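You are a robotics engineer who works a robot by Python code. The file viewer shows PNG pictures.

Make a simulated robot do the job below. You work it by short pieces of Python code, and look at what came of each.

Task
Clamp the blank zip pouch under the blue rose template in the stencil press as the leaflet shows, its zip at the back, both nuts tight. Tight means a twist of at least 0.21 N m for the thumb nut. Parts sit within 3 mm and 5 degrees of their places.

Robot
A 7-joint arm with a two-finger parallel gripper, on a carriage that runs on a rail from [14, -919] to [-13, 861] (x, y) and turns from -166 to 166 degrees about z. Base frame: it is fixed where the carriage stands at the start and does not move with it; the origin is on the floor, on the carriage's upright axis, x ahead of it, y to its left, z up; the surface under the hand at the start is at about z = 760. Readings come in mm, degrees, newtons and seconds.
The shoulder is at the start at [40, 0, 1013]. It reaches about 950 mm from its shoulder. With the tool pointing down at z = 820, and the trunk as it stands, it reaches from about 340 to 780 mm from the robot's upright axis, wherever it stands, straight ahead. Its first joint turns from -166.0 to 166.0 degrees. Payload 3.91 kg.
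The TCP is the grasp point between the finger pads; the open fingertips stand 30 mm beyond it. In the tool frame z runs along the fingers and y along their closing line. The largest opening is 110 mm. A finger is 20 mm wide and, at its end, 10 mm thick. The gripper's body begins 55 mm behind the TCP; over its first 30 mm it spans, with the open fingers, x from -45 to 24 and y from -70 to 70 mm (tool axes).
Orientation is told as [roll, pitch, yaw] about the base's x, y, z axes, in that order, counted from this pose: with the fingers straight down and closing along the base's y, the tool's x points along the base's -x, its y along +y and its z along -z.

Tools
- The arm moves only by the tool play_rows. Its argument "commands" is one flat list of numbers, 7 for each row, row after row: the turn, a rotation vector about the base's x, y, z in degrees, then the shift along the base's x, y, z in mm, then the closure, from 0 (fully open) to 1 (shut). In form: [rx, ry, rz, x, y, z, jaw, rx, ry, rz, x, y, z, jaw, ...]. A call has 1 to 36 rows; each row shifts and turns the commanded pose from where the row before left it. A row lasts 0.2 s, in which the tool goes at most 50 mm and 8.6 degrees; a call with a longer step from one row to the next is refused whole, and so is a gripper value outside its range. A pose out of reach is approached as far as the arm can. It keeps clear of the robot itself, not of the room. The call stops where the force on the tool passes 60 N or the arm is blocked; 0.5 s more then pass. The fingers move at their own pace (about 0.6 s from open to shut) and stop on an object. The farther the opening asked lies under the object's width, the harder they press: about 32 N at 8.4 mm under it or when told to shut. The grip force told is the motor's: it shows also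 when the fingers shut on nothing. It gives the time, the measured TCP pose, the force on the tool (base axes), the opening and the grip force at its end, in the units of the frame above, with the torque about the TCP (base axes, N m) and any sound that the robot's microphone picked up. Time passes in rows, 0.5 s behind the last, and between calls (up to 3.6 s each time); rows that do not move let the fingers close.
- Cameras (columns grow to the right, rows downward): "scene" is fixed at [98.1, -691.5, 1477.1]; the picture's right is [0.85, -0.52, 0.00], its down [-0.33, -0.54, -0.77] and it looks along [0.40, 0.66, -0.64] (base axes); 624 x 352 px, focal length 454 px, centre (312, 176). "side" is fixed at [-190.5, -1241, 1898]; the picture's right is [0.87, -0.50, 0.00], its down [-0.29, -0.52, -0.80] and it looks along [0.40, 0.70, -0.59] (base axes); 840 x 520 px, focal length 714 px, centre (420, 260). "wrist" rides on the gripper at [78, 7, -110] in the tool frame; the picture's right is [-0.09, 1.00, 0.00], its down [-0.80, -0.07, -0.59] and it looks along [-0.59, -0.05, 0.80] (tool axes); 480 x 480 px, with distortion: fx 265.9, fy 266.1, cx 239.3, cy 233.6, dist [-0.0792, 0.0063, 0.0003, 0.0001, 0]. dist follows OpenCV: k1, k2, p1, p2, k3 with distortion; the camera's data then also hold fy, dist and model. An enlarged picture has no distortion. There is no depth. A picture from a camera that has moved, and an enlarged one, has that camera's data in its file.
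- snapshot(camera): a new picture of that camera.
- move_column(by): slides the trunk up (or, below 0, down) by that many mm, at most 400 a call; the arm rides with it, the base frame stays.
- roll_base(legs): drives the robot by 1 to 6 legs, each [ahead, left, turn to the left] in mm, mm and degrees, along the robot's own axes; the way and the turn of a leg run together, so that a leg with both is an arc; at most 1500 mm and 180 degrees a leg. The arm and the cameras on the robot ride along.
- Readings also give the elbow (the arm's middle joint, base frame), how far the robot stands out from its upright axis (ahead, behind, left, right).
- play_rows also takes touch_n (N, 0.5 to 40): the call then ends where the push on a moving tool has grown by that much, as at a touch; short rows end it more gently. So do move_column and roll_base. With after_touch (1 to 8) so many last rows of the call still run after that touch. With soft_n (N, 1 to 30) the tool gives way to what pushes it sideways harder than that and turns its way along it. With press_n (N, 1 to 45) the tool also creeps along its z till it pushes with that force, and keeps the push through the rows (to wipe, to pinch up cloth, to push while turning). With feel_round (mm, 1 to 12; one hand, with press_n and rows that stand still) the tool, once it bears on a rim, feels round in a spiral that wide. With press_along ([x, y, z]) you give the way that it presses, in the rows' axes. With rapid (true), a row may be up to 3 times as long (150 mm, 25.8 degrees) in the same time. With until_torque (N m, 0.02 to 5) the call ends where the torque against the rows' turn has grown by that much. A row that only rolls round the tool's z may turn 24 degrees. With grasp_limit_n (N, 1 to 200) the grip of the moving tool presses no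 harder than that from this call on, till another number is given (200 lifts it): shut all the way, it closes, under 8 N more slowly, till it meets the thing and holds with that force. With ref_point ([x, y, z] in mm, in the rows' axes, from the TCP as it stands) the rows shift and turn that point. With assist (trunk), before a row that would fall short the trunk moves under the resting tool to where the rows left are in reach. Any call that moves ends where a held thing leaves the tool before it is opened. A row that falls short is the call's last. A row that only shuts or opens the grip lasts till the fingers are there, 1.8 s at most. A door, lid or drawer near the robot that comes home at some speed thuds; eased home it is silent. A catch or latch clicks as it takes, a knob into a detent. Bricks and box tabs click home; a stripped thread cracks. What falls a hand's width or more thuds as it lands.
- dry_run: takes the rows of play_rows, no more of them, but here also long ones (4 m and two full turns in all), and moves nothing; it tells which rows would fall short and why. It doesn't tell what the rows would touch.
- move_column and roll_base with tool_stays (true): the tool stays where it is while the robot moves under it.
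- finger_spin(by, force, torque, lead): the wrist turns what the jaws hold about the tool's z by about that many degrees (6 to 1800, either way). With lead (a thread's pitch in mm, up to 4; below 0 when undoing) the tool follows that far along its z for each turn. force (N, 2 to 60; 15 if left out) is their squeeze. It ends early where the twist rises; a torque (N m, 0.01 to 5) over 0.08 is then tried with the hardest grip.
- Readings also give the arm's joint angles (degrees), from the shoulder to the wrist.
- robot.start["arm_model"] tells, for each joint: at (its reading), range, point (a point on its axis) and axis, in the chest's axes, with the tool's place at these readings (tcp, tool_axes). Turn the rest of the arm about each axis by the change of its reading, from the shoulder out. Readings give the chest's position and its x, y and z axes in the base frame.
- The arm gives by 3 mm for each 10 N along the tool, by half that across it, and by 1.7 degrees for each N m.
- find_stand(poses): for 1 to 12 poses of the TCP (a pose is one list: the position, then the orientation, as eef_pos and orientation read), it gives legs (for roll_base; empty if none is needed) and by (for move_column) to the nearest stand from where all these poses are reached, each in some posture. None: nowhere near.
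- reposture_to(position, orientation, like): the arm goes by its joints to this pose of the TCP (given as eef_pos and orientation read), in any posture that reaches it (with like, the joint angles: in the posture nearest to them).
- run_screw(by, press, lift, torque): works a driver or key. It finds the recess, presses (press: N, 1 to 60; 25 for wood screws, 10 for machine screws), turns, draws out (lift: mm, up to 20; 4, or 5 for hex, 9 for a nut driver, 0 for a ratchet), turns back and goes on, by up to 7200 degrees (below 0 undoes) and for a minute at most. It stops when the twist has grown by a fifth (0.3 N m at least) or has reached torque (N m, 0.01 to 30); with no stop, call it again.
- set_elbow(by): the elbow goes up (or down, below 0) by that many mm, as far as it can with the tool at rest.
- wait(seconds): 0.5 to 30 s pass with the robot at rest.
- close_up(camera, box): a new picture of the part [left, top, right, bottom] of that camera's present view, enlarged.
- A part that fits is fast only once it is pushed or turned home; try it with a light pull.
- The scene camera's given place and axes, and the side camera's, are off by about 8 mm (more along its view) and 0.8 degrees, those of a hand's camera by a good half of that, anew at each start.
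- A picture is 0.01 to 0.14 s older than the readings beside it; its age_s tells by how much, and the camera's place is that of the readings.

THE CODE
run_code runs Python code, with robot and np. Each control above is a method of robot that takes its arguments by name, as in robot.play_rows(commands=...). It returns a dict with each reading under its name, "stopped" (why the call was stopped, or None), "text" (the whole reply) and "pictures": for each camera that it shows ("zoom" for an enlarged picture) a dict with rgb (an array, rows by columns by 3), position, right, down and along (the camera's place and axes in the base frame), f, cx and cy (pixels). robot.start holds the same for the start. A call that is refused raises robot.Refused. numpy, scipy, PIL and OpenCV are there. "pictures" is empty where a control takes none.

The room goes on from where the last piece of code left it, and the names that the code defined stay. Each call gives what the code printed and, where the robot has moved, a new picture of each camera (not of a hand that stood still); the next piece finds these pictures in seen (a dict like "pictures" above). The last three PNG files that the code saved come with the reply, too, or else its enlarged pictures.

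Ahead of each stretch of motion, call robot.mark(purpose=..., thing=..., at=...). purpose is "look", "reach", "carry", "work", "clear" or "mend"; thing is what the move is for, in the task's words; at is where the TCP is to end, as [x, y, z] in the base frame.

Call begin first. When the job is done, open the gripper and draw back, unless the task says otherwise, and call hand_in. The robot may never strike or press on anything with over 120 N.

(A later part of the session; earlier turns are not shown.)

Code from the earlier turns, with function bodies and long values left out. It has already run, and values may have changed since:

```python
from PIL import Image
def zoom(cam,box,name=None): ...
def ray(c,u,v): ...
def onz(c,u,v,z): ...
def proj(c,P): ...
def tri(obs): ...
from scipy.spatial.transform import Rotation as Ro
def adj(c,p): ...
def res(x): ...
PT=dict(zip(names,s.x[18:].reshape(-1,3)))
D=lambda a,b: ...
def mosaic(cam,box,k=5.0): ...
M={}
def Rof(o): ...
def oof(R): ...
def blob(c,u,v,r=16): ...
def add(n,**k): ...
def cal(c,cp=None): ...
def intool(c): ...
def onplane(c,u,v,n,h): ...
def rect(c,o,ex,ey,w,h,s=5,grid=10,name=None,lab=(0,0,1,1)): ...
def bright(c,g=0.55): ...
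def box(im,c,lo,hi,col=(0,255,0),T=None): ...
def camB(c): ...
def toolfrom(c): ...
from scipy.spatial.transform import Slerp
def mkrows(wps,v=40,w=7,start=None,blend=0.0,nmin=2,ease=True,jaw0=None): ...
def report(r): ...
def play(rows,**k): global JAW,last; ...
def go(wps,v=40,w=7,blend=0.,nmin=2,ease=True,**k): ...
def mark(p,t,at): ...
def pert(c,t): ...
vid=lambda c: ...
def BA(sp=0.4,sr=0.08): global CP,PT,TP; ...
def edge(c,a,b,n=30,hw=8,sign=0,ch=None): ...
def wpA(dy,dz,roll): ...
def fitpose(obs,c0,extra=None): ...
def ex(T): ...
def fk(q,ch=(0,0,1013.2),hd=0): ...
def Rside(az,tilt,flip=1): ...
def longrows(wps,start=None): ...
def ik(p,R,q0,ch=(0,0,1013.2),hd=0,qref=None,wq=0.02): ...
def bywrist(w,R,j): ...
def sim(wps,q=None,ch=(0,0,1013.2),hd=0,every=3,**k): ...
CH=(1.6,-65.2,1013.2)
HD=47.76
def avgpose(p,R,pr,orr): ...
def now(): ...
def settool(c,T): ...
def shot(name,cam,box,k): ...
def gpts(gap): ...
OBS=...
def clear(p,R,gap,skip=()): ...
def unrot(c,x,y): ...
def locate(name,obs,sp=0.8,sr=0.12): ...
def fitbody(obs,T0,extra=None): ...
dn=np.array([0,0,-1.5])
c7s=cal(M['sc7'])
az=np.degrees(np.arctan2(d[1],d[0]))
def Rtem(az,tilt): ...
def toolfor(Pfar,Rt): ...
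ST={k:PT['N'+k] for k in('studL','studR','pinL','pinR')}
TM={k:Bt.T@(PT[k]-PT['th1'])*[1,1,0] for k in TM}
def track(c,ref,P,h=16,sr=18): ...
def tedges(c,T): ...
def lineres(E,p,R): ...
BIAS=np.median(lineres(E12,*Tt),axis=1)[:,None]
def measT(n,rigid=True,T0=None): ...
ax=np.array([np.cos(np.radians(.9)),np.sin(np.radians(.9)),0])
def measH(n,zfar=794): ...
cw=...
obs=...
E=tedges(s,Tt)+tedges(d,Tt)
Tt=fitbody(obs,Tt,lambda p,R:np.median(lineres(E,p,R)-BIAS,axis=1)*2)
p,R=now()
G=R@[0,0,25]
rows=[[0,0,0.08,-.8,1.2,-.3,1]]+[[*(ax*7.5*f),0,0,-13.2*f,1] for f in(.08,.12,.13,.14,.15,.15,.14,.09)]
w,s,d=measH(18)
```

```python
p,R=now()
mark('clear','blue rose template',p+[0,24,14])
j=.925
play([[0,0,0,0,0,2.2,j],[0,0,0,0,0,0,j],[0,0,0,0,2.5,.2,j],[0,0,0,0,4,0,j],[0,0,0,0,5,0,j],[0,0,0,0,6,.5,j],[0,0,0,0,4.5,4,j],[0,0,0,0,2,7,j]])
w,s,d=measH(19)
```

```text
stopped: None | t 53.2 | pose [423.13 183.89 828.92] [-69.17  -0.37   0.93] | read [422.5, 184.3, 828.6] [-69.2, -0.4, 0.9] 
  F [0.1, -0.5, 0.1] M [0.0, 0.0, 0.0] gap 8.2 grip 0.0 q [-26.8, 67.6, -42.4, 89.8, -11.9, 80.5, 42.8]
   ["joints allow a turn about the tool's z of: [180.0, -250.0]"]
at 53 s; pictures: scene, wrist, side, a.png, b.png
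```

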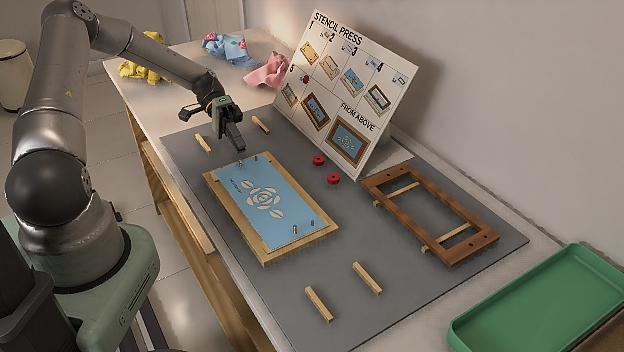

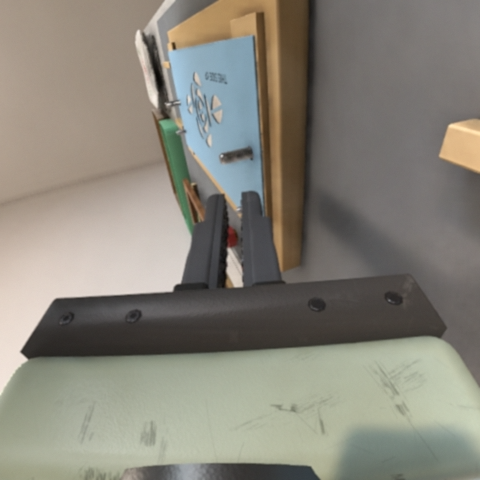

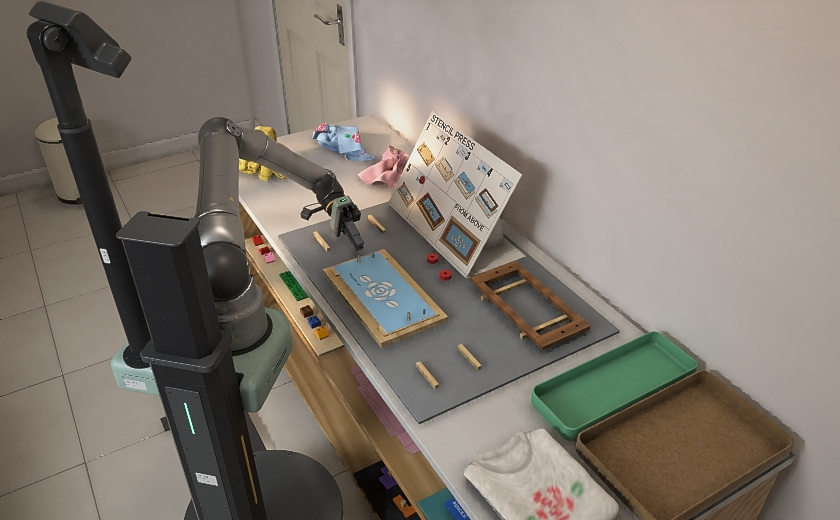

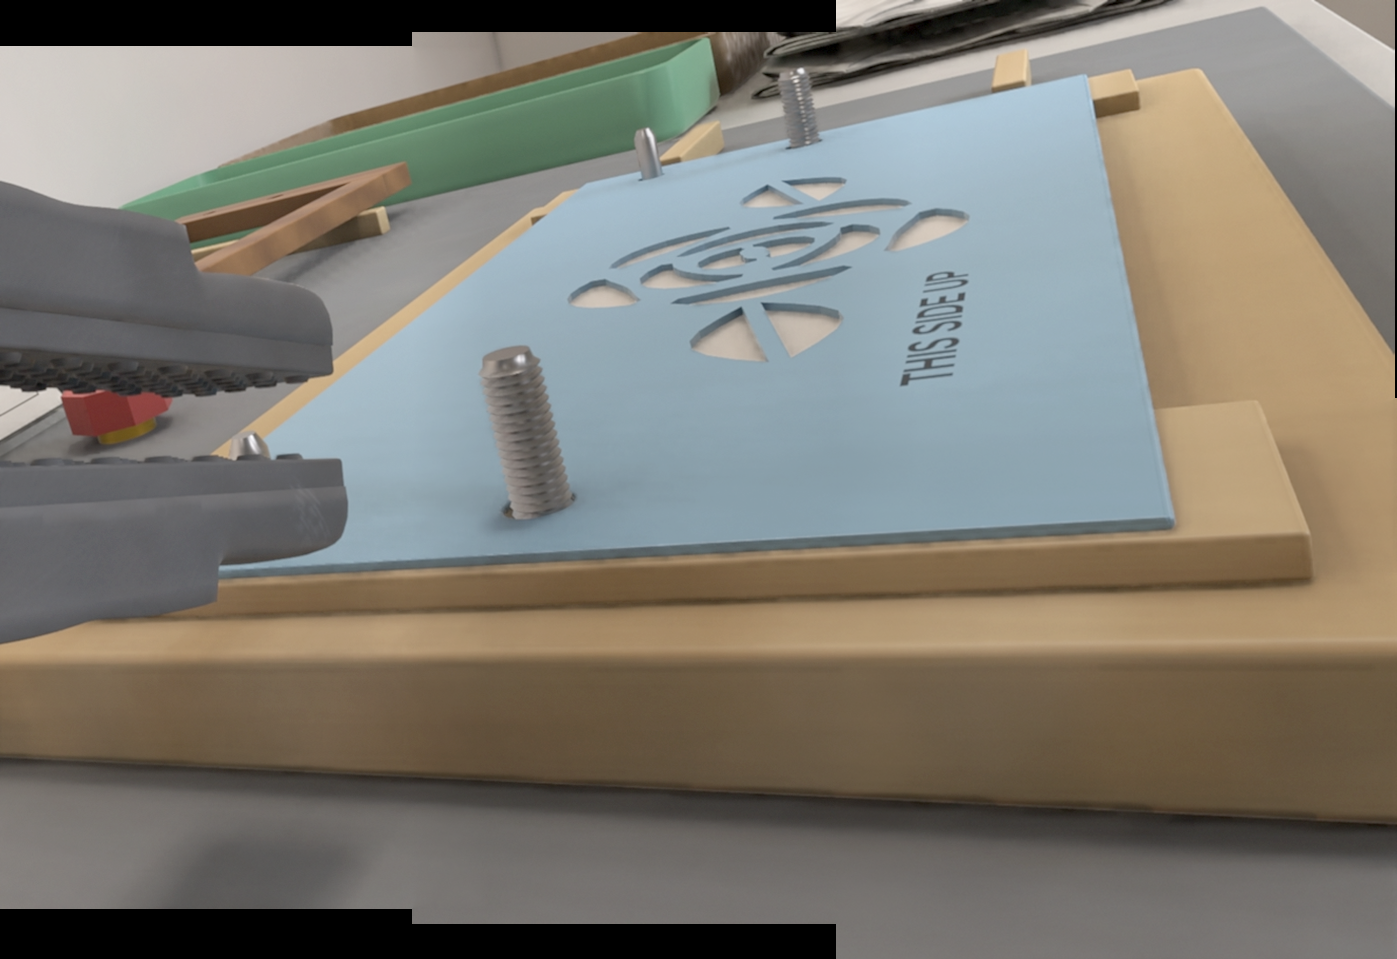

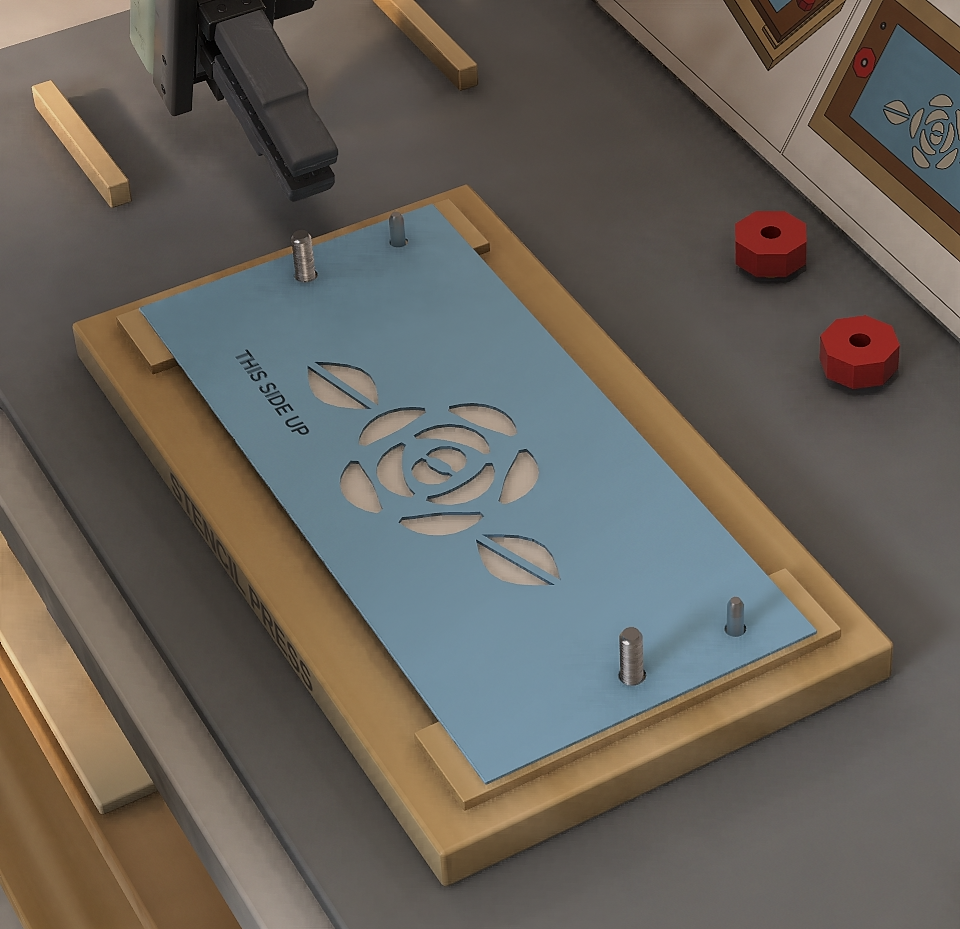

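```python
for k in('f1','f2','f3','f4','f20','fi1','fi2','fh1','fh2','fh3','fh4','nutL','nutR'):print(k,PT[k])
fu=PT['fh3']-PT['fh1'];fu[2]=0;fu/=np.linalg.norm(fu);fv=np.cross([0,0,1],fu);Bf=np.stack([fu,fv,[0,0,1]],1);faz=np.degrees(np.arctan2(fu[1],fu[0]))
FM={k:Bf.T@(PT[k]-PT['fh1']) for k in('f1','f2','f3','f4','f20','fi1','fi2','fh1','fh2','fh3','fh4')};print(FM,faz)
fg=PT['fh1']+Bf@[87,-61.5,0];Rf=Rof([0,0,faz]);print(fg)
p,R=now();sl=Slerp([0,1],Ro.from_matrix([R,Rf]))
W=[(p+[8,-5,55],sl(.15).as_matrix(),.85),(fg+[-25,25,100],sl(.95).as_matrix(),.67),(fg+[0,0,52],Rf,.67)]
rows,Q=mkrows(W,v=38,w=8,blend=1.5)
OBS['leaflet']=((618,-45,770),(780,380,850));OBS['leaflet2']=((660,-45,850),(780,380,1035));OBS['nuts']=((560,-35,770),(605,80,787))
for (p_,R_),r in zip(Q[1:],rows): print(p_.round(),clear(p_,R_.as_matrix(),110*(1-r[6])))
fp=ST['studL']+Rtem(az,0)@[87,-61.5,0]
W2=[(fg+[0,0,21],Rf,.67),(fg+[0,0,70],Rf,1),([440,-60,862],Rf,1),([fp[0],fp[1],860],Rf,1),([fp[0],fp[1],824],Rf,1),([fp[0],fp[1],870],Rf,1),([579,-15,860],Rof([0,0,0]),.5),([579,-15,805],Rof([0,0,0]),.5),([579,-15,860],Rof([0,0,0]),.5),([407,-132,860],Rof([0,0,0]),.5),([407,-132,838],Rof([0,0,0]),.5)]
print(robot.dry_run(commands=[float(x) for x in rows.ravel()]+longrows(W2,start=W[-1][:2]))['text'])
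sim(W+W2,ch=CH,hd=HD,v=38,w=8)
```

```text
f1 [620.27 -68.33 792.85]
f2 [ 625.28 -359.12  792.84]
f3 [ 764.69 -357.42  792.85]
f4 [761.19 -66.32 792.85]
f20 [ 625.4  -359.36  782.51]
fi1 [638.88 -99.21 792.77]
fi2 [ 641.32 -326.79  792.87]
fh1 [690.72 -82.79 792.91]
fh2 [732.65 -82.14 792.91]
fh3 [ 694.77 -341.92  792.86]
fh4 [ 736.67 -341.23  792.86]
nutL [585.66  62.97 786.57]
nutR [579.02 -14.9  786.56]
{'f1': array([-15.56, -70.22,  -0.06]), 'f2': array([275.27, -69.75,  -0.08]), 'f3': array([275.75,  69.67,  -0.06]), 'f4': array([-15.36,  70.71,  -0.06]), 'f20': array([275.51, -69.63, -10.41]), 'fi1': array([ 15.61, -52.09,  -0.15]), 'fi2': array([243.19, -53.2 ,  -0.05]), 'fh1': array([0., 0., 0.]), 'fh2': array([ 0.  , 41.94, -0.  ]), 'fh3': array([259.16,   0.  ,  -0.05]), 'fh4': array([259.13,  41.9 ,  -0.05])} -89.10491432781048
[ 630.59 -170.74  792.91]
[424. 183. 838.] ('base', np.float64(20.6))
[427. 182. 855.] ('studL', np.float64(34.0))
[435. 169. 871.] ('studL', np.float64(37.4))
[446. 151. 882.] ('pinL', np.float64(41.0))
[460. 124. 885.] ('pinL', np.float64(42.8))
[476.  96. 886.] ('base', np.float64(57.1))
[491.  67. 887.] ('leaflet2', np.float64(56.6))
[507.  38. 888.] ('leaflet2', np.float64(45.6))
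[522.   9. 889.] ('leaflet2', np.float64(35.9))
[538. -20. 889.] ('leaflet2', np.float64(26.2))
[553. -48. 890.] ('leaflet2', np.float64(11.7))
[569. -77. 891.] ('leaflet2', np.float64(2.0))
[ 584. -106.  891.] ('leaflet2', np.float64(5.7))
[ 600. -131.  885.] ('leaflet2', np.float64(28.4))
[ 615. -155.  873.] ('leaflet2', np.float64(16.7))
[ 625. -166.  855.] ('leaflet2', np.float64(10.5))
[ 631. -171.  845.] ('leaflet2', np.float64(15.3))
every row is in reach
0 [423. 184. 829.] [-27.  68. -42.  90. -12.  81.  43.] 0.0 elbow [ 149.  307. 1132.] wrist [420. 375. 902.] 578
3 [431. 179. 882.] [-25.  60. -46.  90.  -6.  84.  47.] 0.0 elbow [ 157.  284. 1178.] wrist [452. 357. 982.] 578
6 [477.  93. 886.] [-14.  56. -50.  93.   2.  75.  52.] 0.0 elbow [ 209.  240. 1207.] wrist [ 523.  235. 1027.] 563
9 [525.   4. 889.] [ -0.  52. -52.  93.  13.  68.  52.] 0.0 elbow [ 261.  178. 1228.] wrist [ 574.   99. 1064.] 564
12 [572. -84. 891.] [ 16.  50. -50.  89.  25.  64.  52.] 0.0 elbow [ 306.  100. 1238.] wrist [ 604.  -40. 1089.] 581
15 [ 620. -160.  866.] [ 32.  54. -45.  82.  39.  62.  51.] 0.0 elbow [ 346.   25. 1217.] wrist [ 624. -156. 1071.] 610
18 [ 625. -168.  863.] [ 34.  54. -44.  81.  40.  62.  51.] 0.0 elbow [ 349.   16. 1214.] wrist [ 625. -168. 1068.] 613
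21 [ 528. -111.  862.] [ 22.  42. -47. 106.  40.  50.  49.] 0.0 elbow [ 288.   60. 1277.] wrist [ 528. -111. 1067.] 508
24 [433. -52. 862.] [  8.  31. -50. 125.  38.  40.  52.] 0.0 elbow [ 216.   81. 1324.] wrist [ 433.  -52. 1067.] 408
27 [354.  28. 860.] [-11.  24. -53. 138.  36.  33.  65.] 0.0 elbow [ 145.   96. 1352.] wrist [ 354.   28. 1065.] 336
30 [352.  37. 870.] [-14.  22. -54. 138.  33.  33.  66.] 0.0 elbow [ 133.   93. 1357.] wrist [ 352.   37. 1075.] 337
33 [414.  23. 867.] [  0.  27. -45. 128.  32.  37.  42.] 0.0 elbow [ 181.   90. 1340.] wrist [ 414.   23. 1072.] 394
36 [477.   8. 864.] [ 12.  32. -37. 117.  29.  41.  19.] 0.0 elbow [ 225.   79. 1320.] wrist [ 477.    8. 1069.] 454
39 [539.  -6. 862.] [ 21.  37. -30. 104.  25.  45.  -2.] 0.0 elbow [ 267.   61. 1296.] wrist [ 539.   -6. 1067.] 514
42 [579. -15. 819.] [ 28.  45. -24.  96.  25.  44. -16.] 0.0 elbow [ 310.   48. 1258.] wrist [ 579.  -15. 1024.] 551
45 [544. -39. 860.] [ 28.  37. -27. 104.  23.  45. -18.] 0.0 elbow [ 275.   35. 1296.] wrist [ 544.  -39. 1065.] 518
48 [ 451. -102.  860.] [ 33.  28. -28. 121.  22.  36. -28.] 0.0 elbow [ 232.   -1. 1335.] wrist [ 451. -102. 1065.] 431
51 [ 407. -132.  838.] [ 39.  27. -27. 128.  24.  30. -36.] 0.0 elbow [ 229.  -21. 1338.] wrist [ 407. -132. 1043.] 392
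at 53 s; pictures: scene, wrist, side
```

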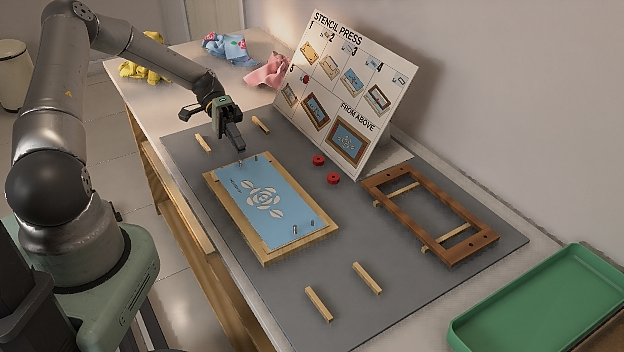

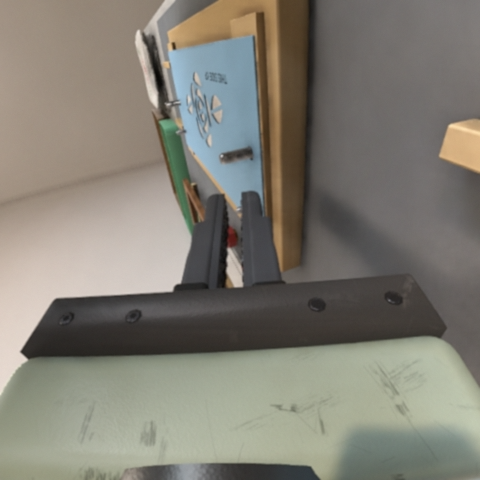

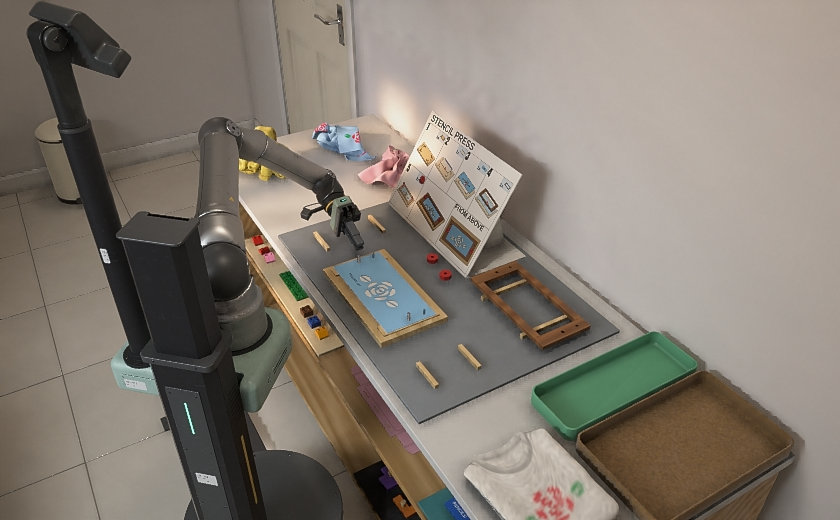

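```python
W=[(p+[8,-5,55],sl(.15).as_matrix(),.85),(fg+[-32,15,100],sl(.95).as_matrix(),.67),(fg+[0,0,66],Rf,.67),(fg+[0,0,21.3],Rf,.67)]
mark('reach','press frame',W[-1][0])
rows,Q=mkrows(W,v=38,w=8,blend=1.2)
l=rows[-1].copy();rows=np.vstack([rows[:-1],np.r_[l[:6]*.65,l[6]],np.r_[l[:6]*.35,l[6]]])
play(rows)
shot('w20','wrist',[120,0,480,300],3.0);Image.fromarray(bright(M['w20'],.7)['rgb']).save('a.png')
shot('sc20','scene',[350,155,510,275],6.0);Image.fromarray(M['sc20']['rgb']).save('b.png')
```

```text
stopped: None | t 57.3 | pose [ 628.7  -168.95  813.59] [  0.01   0.16 -88.89] | read [629.1, -168.6, 813.6] [0.0, 0.2, -88.9] 
  F [0.8, 0.1, -0.1] M [0.01, 0.03, 0.0] gap 36.3 grip 0.0 q [35.5, 58.9, -42.4, 79.8, 43.0, 58.1, 49.6]
   ["joints allow a turn about the tool's z of: [130.0, -280.0]"]
at 57 s; pictures: scene, wrist, side, a.png, b.png
```

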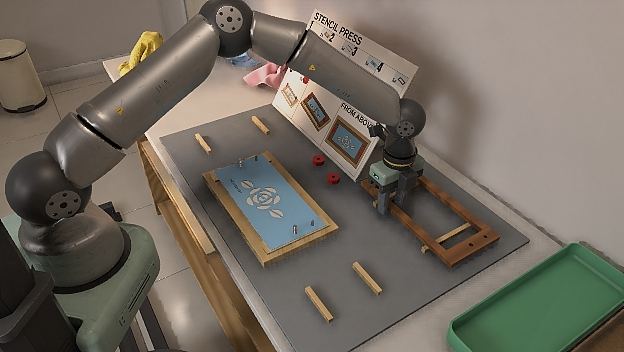

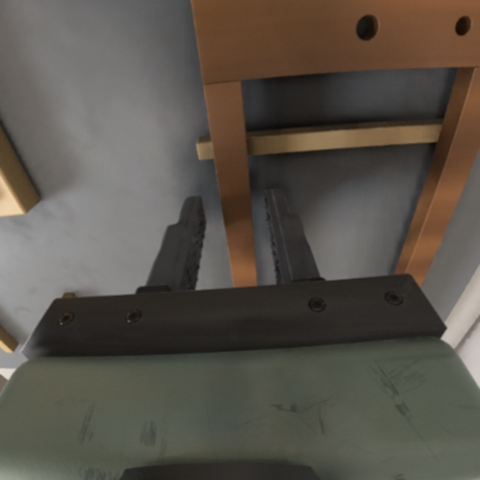

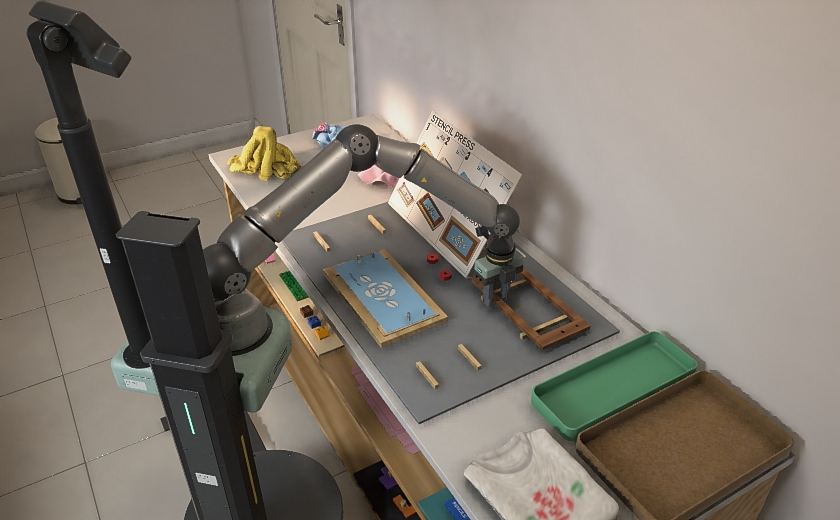

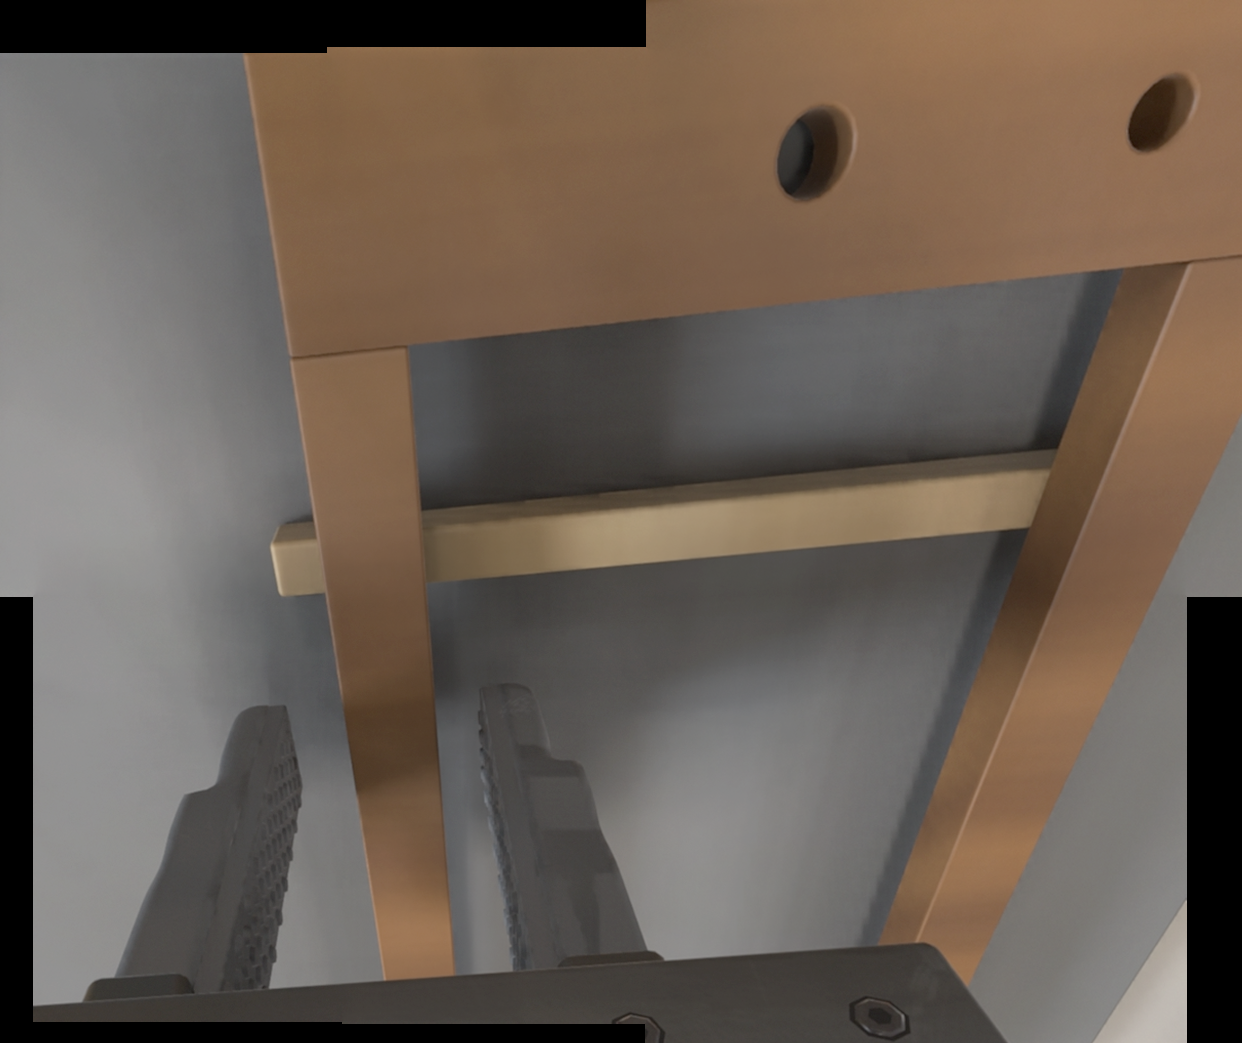

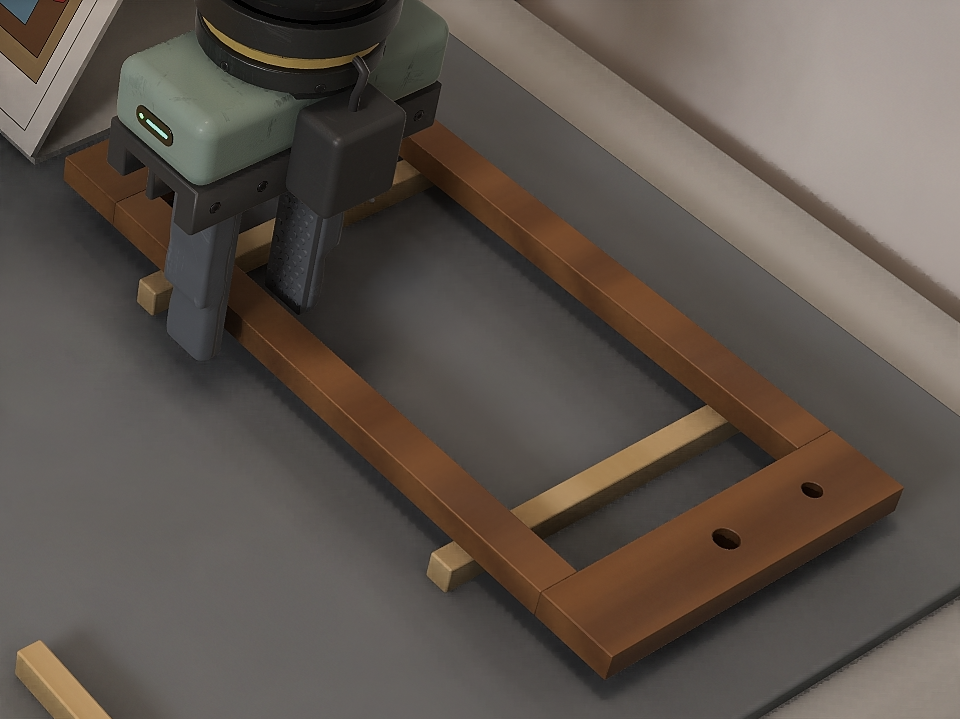

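```python
c20=locate('w20',[(PT['fh1'],(817,152)),(PT['fh2'],(1163,112.5)),(PT['fi1'],(409,345))])
p,R=c20['tool'];zf=PT['fh1'][2];print(p,oof(R))
print([R.T@(onz(c20,*uv,zf)-p) for uv in((289,357),(409,345),(386,975),(453,970))])
for k,uv in(('j1',(290,357)),('j2',(409,345)),('j3',(1189,262))): FM[k]=Bf.T@(onz(c20,*uv,zf)-PT['fh1'])
mark('reach','press frame',p)
r=play([[0,0,0,0,0,0,1]])
mark('carry','press frame',p+[-3,0,45])
go([(now()[0]+[-3,0,45],now()[1],1)],v=14)
shot('w21','wrist',[120,0,480,300],3.0);Image.fromarray(bright(M['w21'],.7)['rgb']).save('a.png')
shot('sc21','scene',[350,135,510,275],6.0);Image.fromarray(M['sc21']['rgb']).save('b.png')
```

```text
corr [ 0.71  0.4  -1.53 -0.04 -0.07 -0.07] res [-2.47  1.73  1.28 -0.29  1.45 -1.88]
[ 629.42 -168.55  812.06] [  0.08   0.12 -88.96]
[array([69.11, -6.49, 19.28]), array([68.92, 10.47, 19.31]), array([-57.45,  -6.36,  19.03]), array([-57.4 ,   9.34,  19.05])]
stopped: None | t 57.9 | pose [ 628.59 -169.09  813.44] [ -0.01   0.16 -88.89] | read [629.0, -168.8, 813.4] [0.0, 0.2, -88.9] 
  F [0.2, 0.7, -0.3] M [-0.05, 0.09, 0.03] gap 16.6 grip 32.3 q [35.5, 58.8, -42.4, 79.8, 43.0, 58.1, 49.6]
   ['mean force: [0.2, -0.05, 0.15]', "joints allow a turn about the tool's z of: [130.0, -280.0]"]
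stopped: None | t 59.4 | pose [ 624.64 -170.41  858.33] [ -0.12   0.23 -88.94] | read [624.0, -170.3, 858.0] [-0.1, 0.3, -88.9] 
  F [-0.7, 0.2, -0.9] M [0.06, 0.08, -0.01] gap 16.6 grip 32.4 q [34.5, 54.7, -44.2, 80.2, 40.5, 61.7, 50.7]
   ["joints allow a turn about the tool's z of: [130.0, -280.0]"]
at 59 s; pictures: scene, wrist, side, a.png, b.png
```

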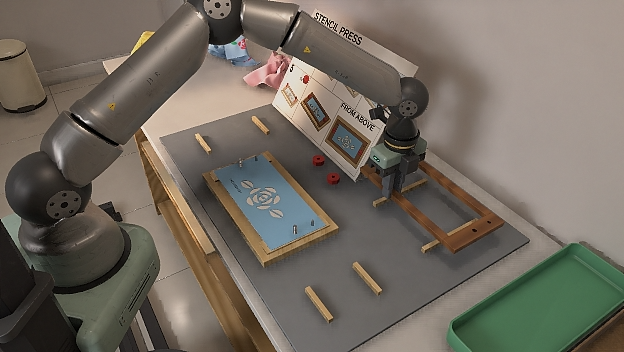

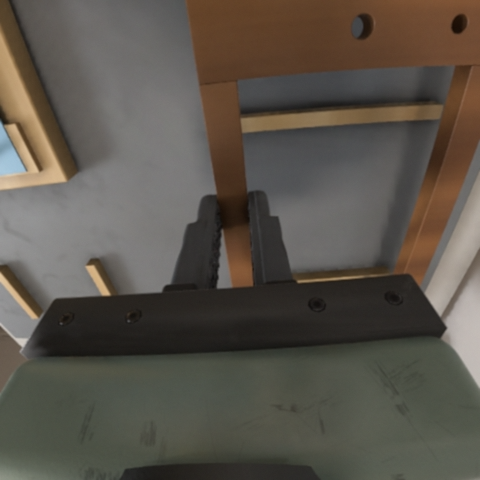

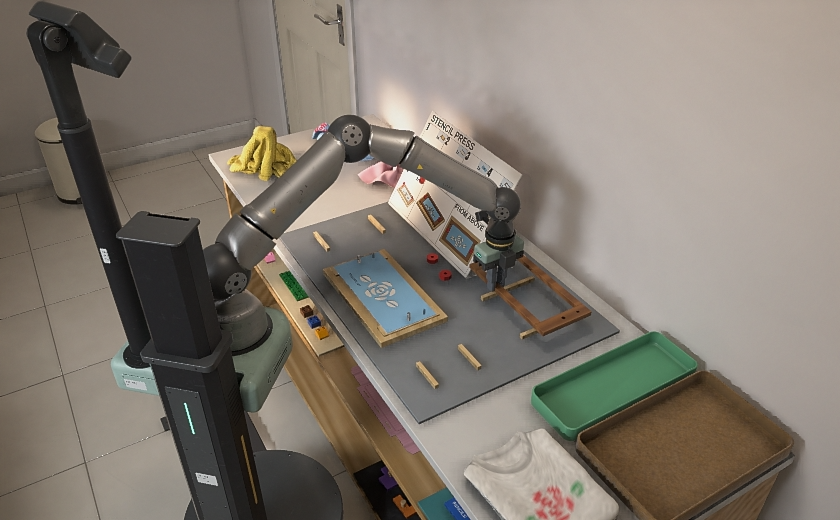

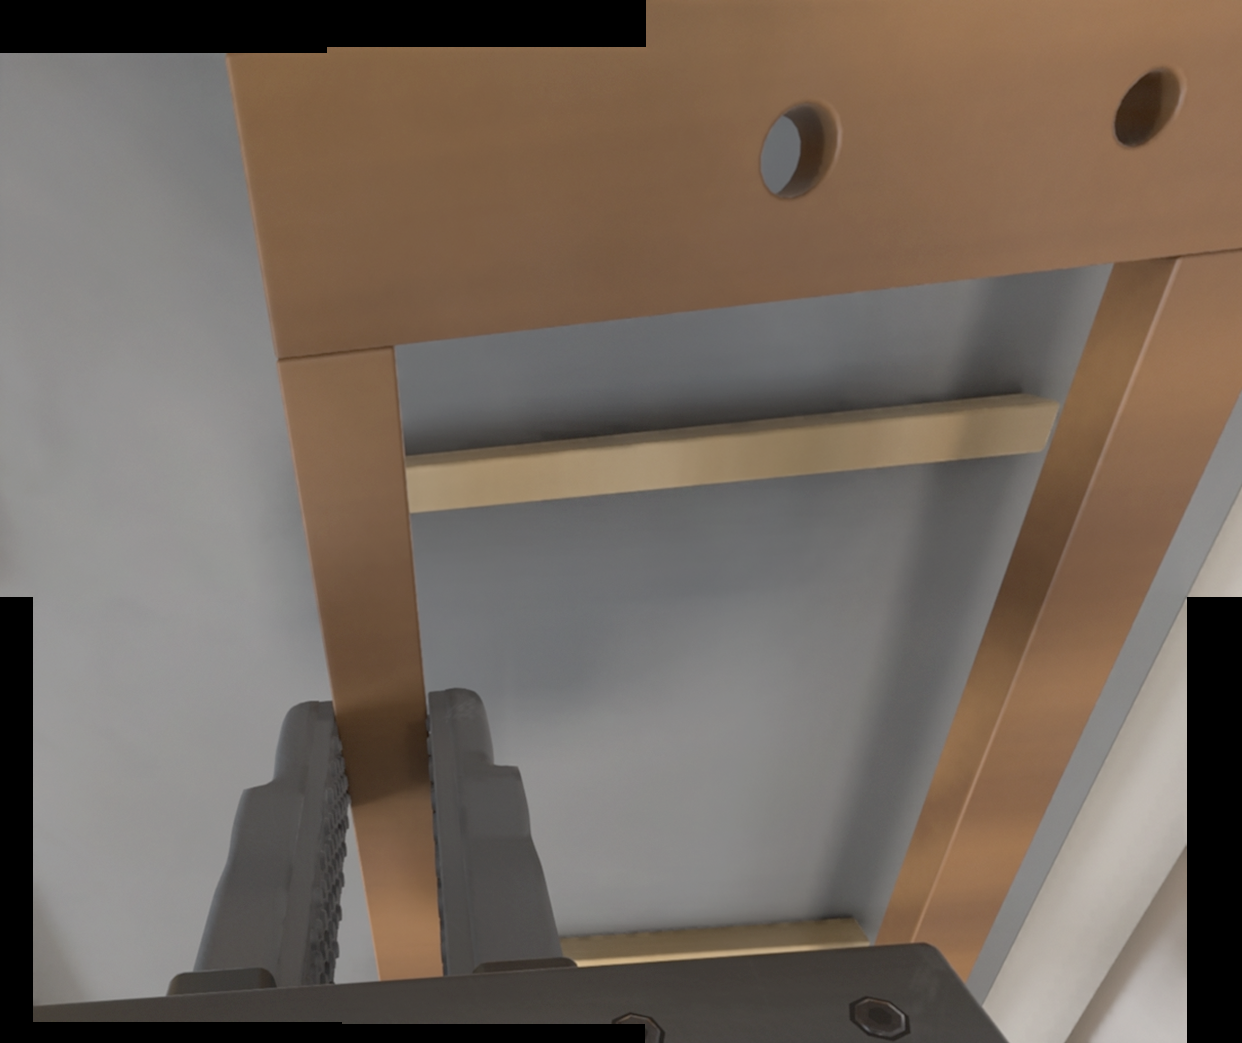

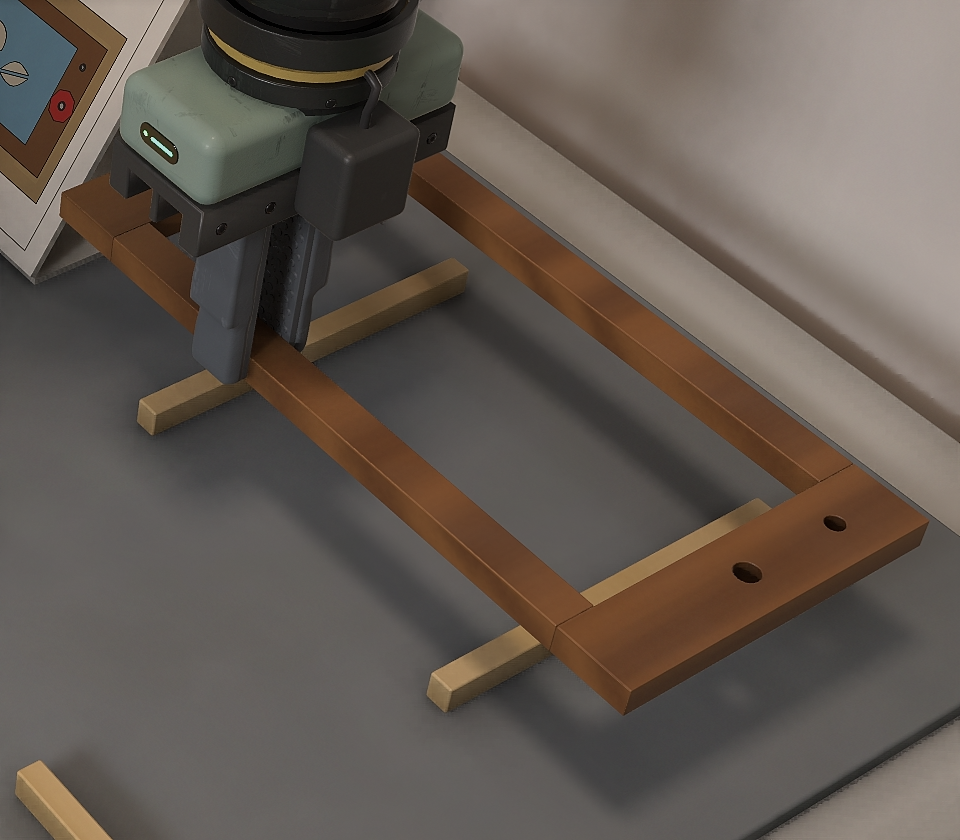

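```python
cw=cal(M['w21']);cs=cal(M['sc21']);s20=cal(M['sc20'])
for k,uv in(('h1',(817,152)),('h2',(1163,112.5))): FM[k]=Bf.T@(onz(c20,*uv,zf)-PT['fh1'])
for k,uv in(('h3',(726,538.5)),('h4',(812,489.5)),('g2',(609,658)),('g3',(903,488)),('g1',(64,159))): FM[k]=Bf.T@(onz(s20,*uv,zf)-PT['fh1']);print(k,FM[k])
obs=[(cw,FM[k],uv) for k,uv in(('h1',(799.5,149.5)),('h2',(1150,107)),('j1',(277,360)),('j2',(394,346)),('j3',(1179,257)))]
obs+=[(cs,FM[k],uv) for k,uv in(('h3',(747,572.5)),('h4',(834.5,523.5)),('g2',(627,694)),('g3',(928,522)),('g1',(61,194)))]
p,R=cw['tool'];Tf=fitbody(obs,(PT['fh1']+[-5,0,45],Bf));HF=(R.T@(Tf[0]-p),R.T@Tf[1]);print(HF[0],HF[0]+HF[1]@FM['fh3'],Ro.from_matrix(Tf[1]).as_euler('xyz',degrees=True))
Rp=Rtem(az,0)@HF[1].T;pp=ST['studL']+[0,0,10.3+5.5]-Rp@HF[0];print(pp,oof(Rp))
W=[([480,-152,868],R,1),(pp+[12,-14,11],Rp,1),(pp,Rp,1)]
rows,Q=mkrows(W,v=30,blend=1.3)
print([(p_+R_.apply(HF[0]+HF[1]@FM['f4'])).round().tolist() for p_,R_ in Q])
t=robot.dry_run(commands=[float(x) for x in rows.ravel()]+[0,0,0,0,0,-30,1])['text'];print(t)
if 'every row' in t and np.abs(oof(Rp)[:2]).max()<2.5:
    mark('carry','press frame',pp);play(rows)
    shot('w22','wrist',[120,0,480,300],3.0);Image.fromarray(bright(M['w22'],.7)['rgb']).save('a.png')
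    shot('sc22','scene',[190,120,350,275],6.0);Image.fromarray(M['sc22']['rgb']).save('b.png')
    shot('sd22','side',[315,220,455,352],6.0);Image.fromarray(M['sd22']['rgb']).save('c.png')
```

```text
h3 [259.29   0.13   0.  ]
h4 [259.31  42.1    0.  ]
g2 [275.03 -70.59   0.  ]
g3 [275.35  69.18   0.  ]
g1 [-15.36 -70.42   0.  ]
res [ 1.3 -0.3  0.2  0.2 -2.5 -2.5 -0.6 -1.  -0.7  0.8  1.9  0.9  2.6  0.2  2.3  0.4  3.2 -0.  -0.4  0.1]
[85.05 60.58 18.98] [-174.1    61.08   18.87] [  0.07   0.19 -88.83]
[344.21  41.01 850.12] [ -0.19   0.03 -89.23]
[[754.0, -67.0, 840.0], [744.0, -66.0, 840.0], [725.0, -64.0, 842.0], [695.0, -60.0, 844.0], [666.0, -56.0, 846.0], [637.0, -51.0, 847.0], [612.0, -40.0, 848.0], [592.0, -22.0, 848.0], [575.0, 1.0, 847.0], [558.0, 26.0, 846.0], [541.0, 50.0, 845.0], [524.0, 74.0, 844.0], [507.0, 98.0, 843.0], [491.0, 122.0, 840.0], [480.0, 137.0, 836.0], [474.0, 143.0, 831.0]]
every row is in reach
stopped: None | t 62.9 | pose [345.6   43.61 850.36] [ -0.19   0.28 -89.41] | read [346.1, 44.5, 850.2] [-0.2, 0.3, -89.4] 
  F [-0.2, -0.4, -1.6] M [0.06, 0.08, -0.01] gap 16.6 grip 31.8 q [-11.5, 24.4, -50.8, 138.9, 38.9, 31.3, 65.8]
   ["joints allow a turn about the tool's z of: [130.0, -340.0]"]
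at 63 s; pictures: scene, wrist, side, a.png, b.png, c.png
```

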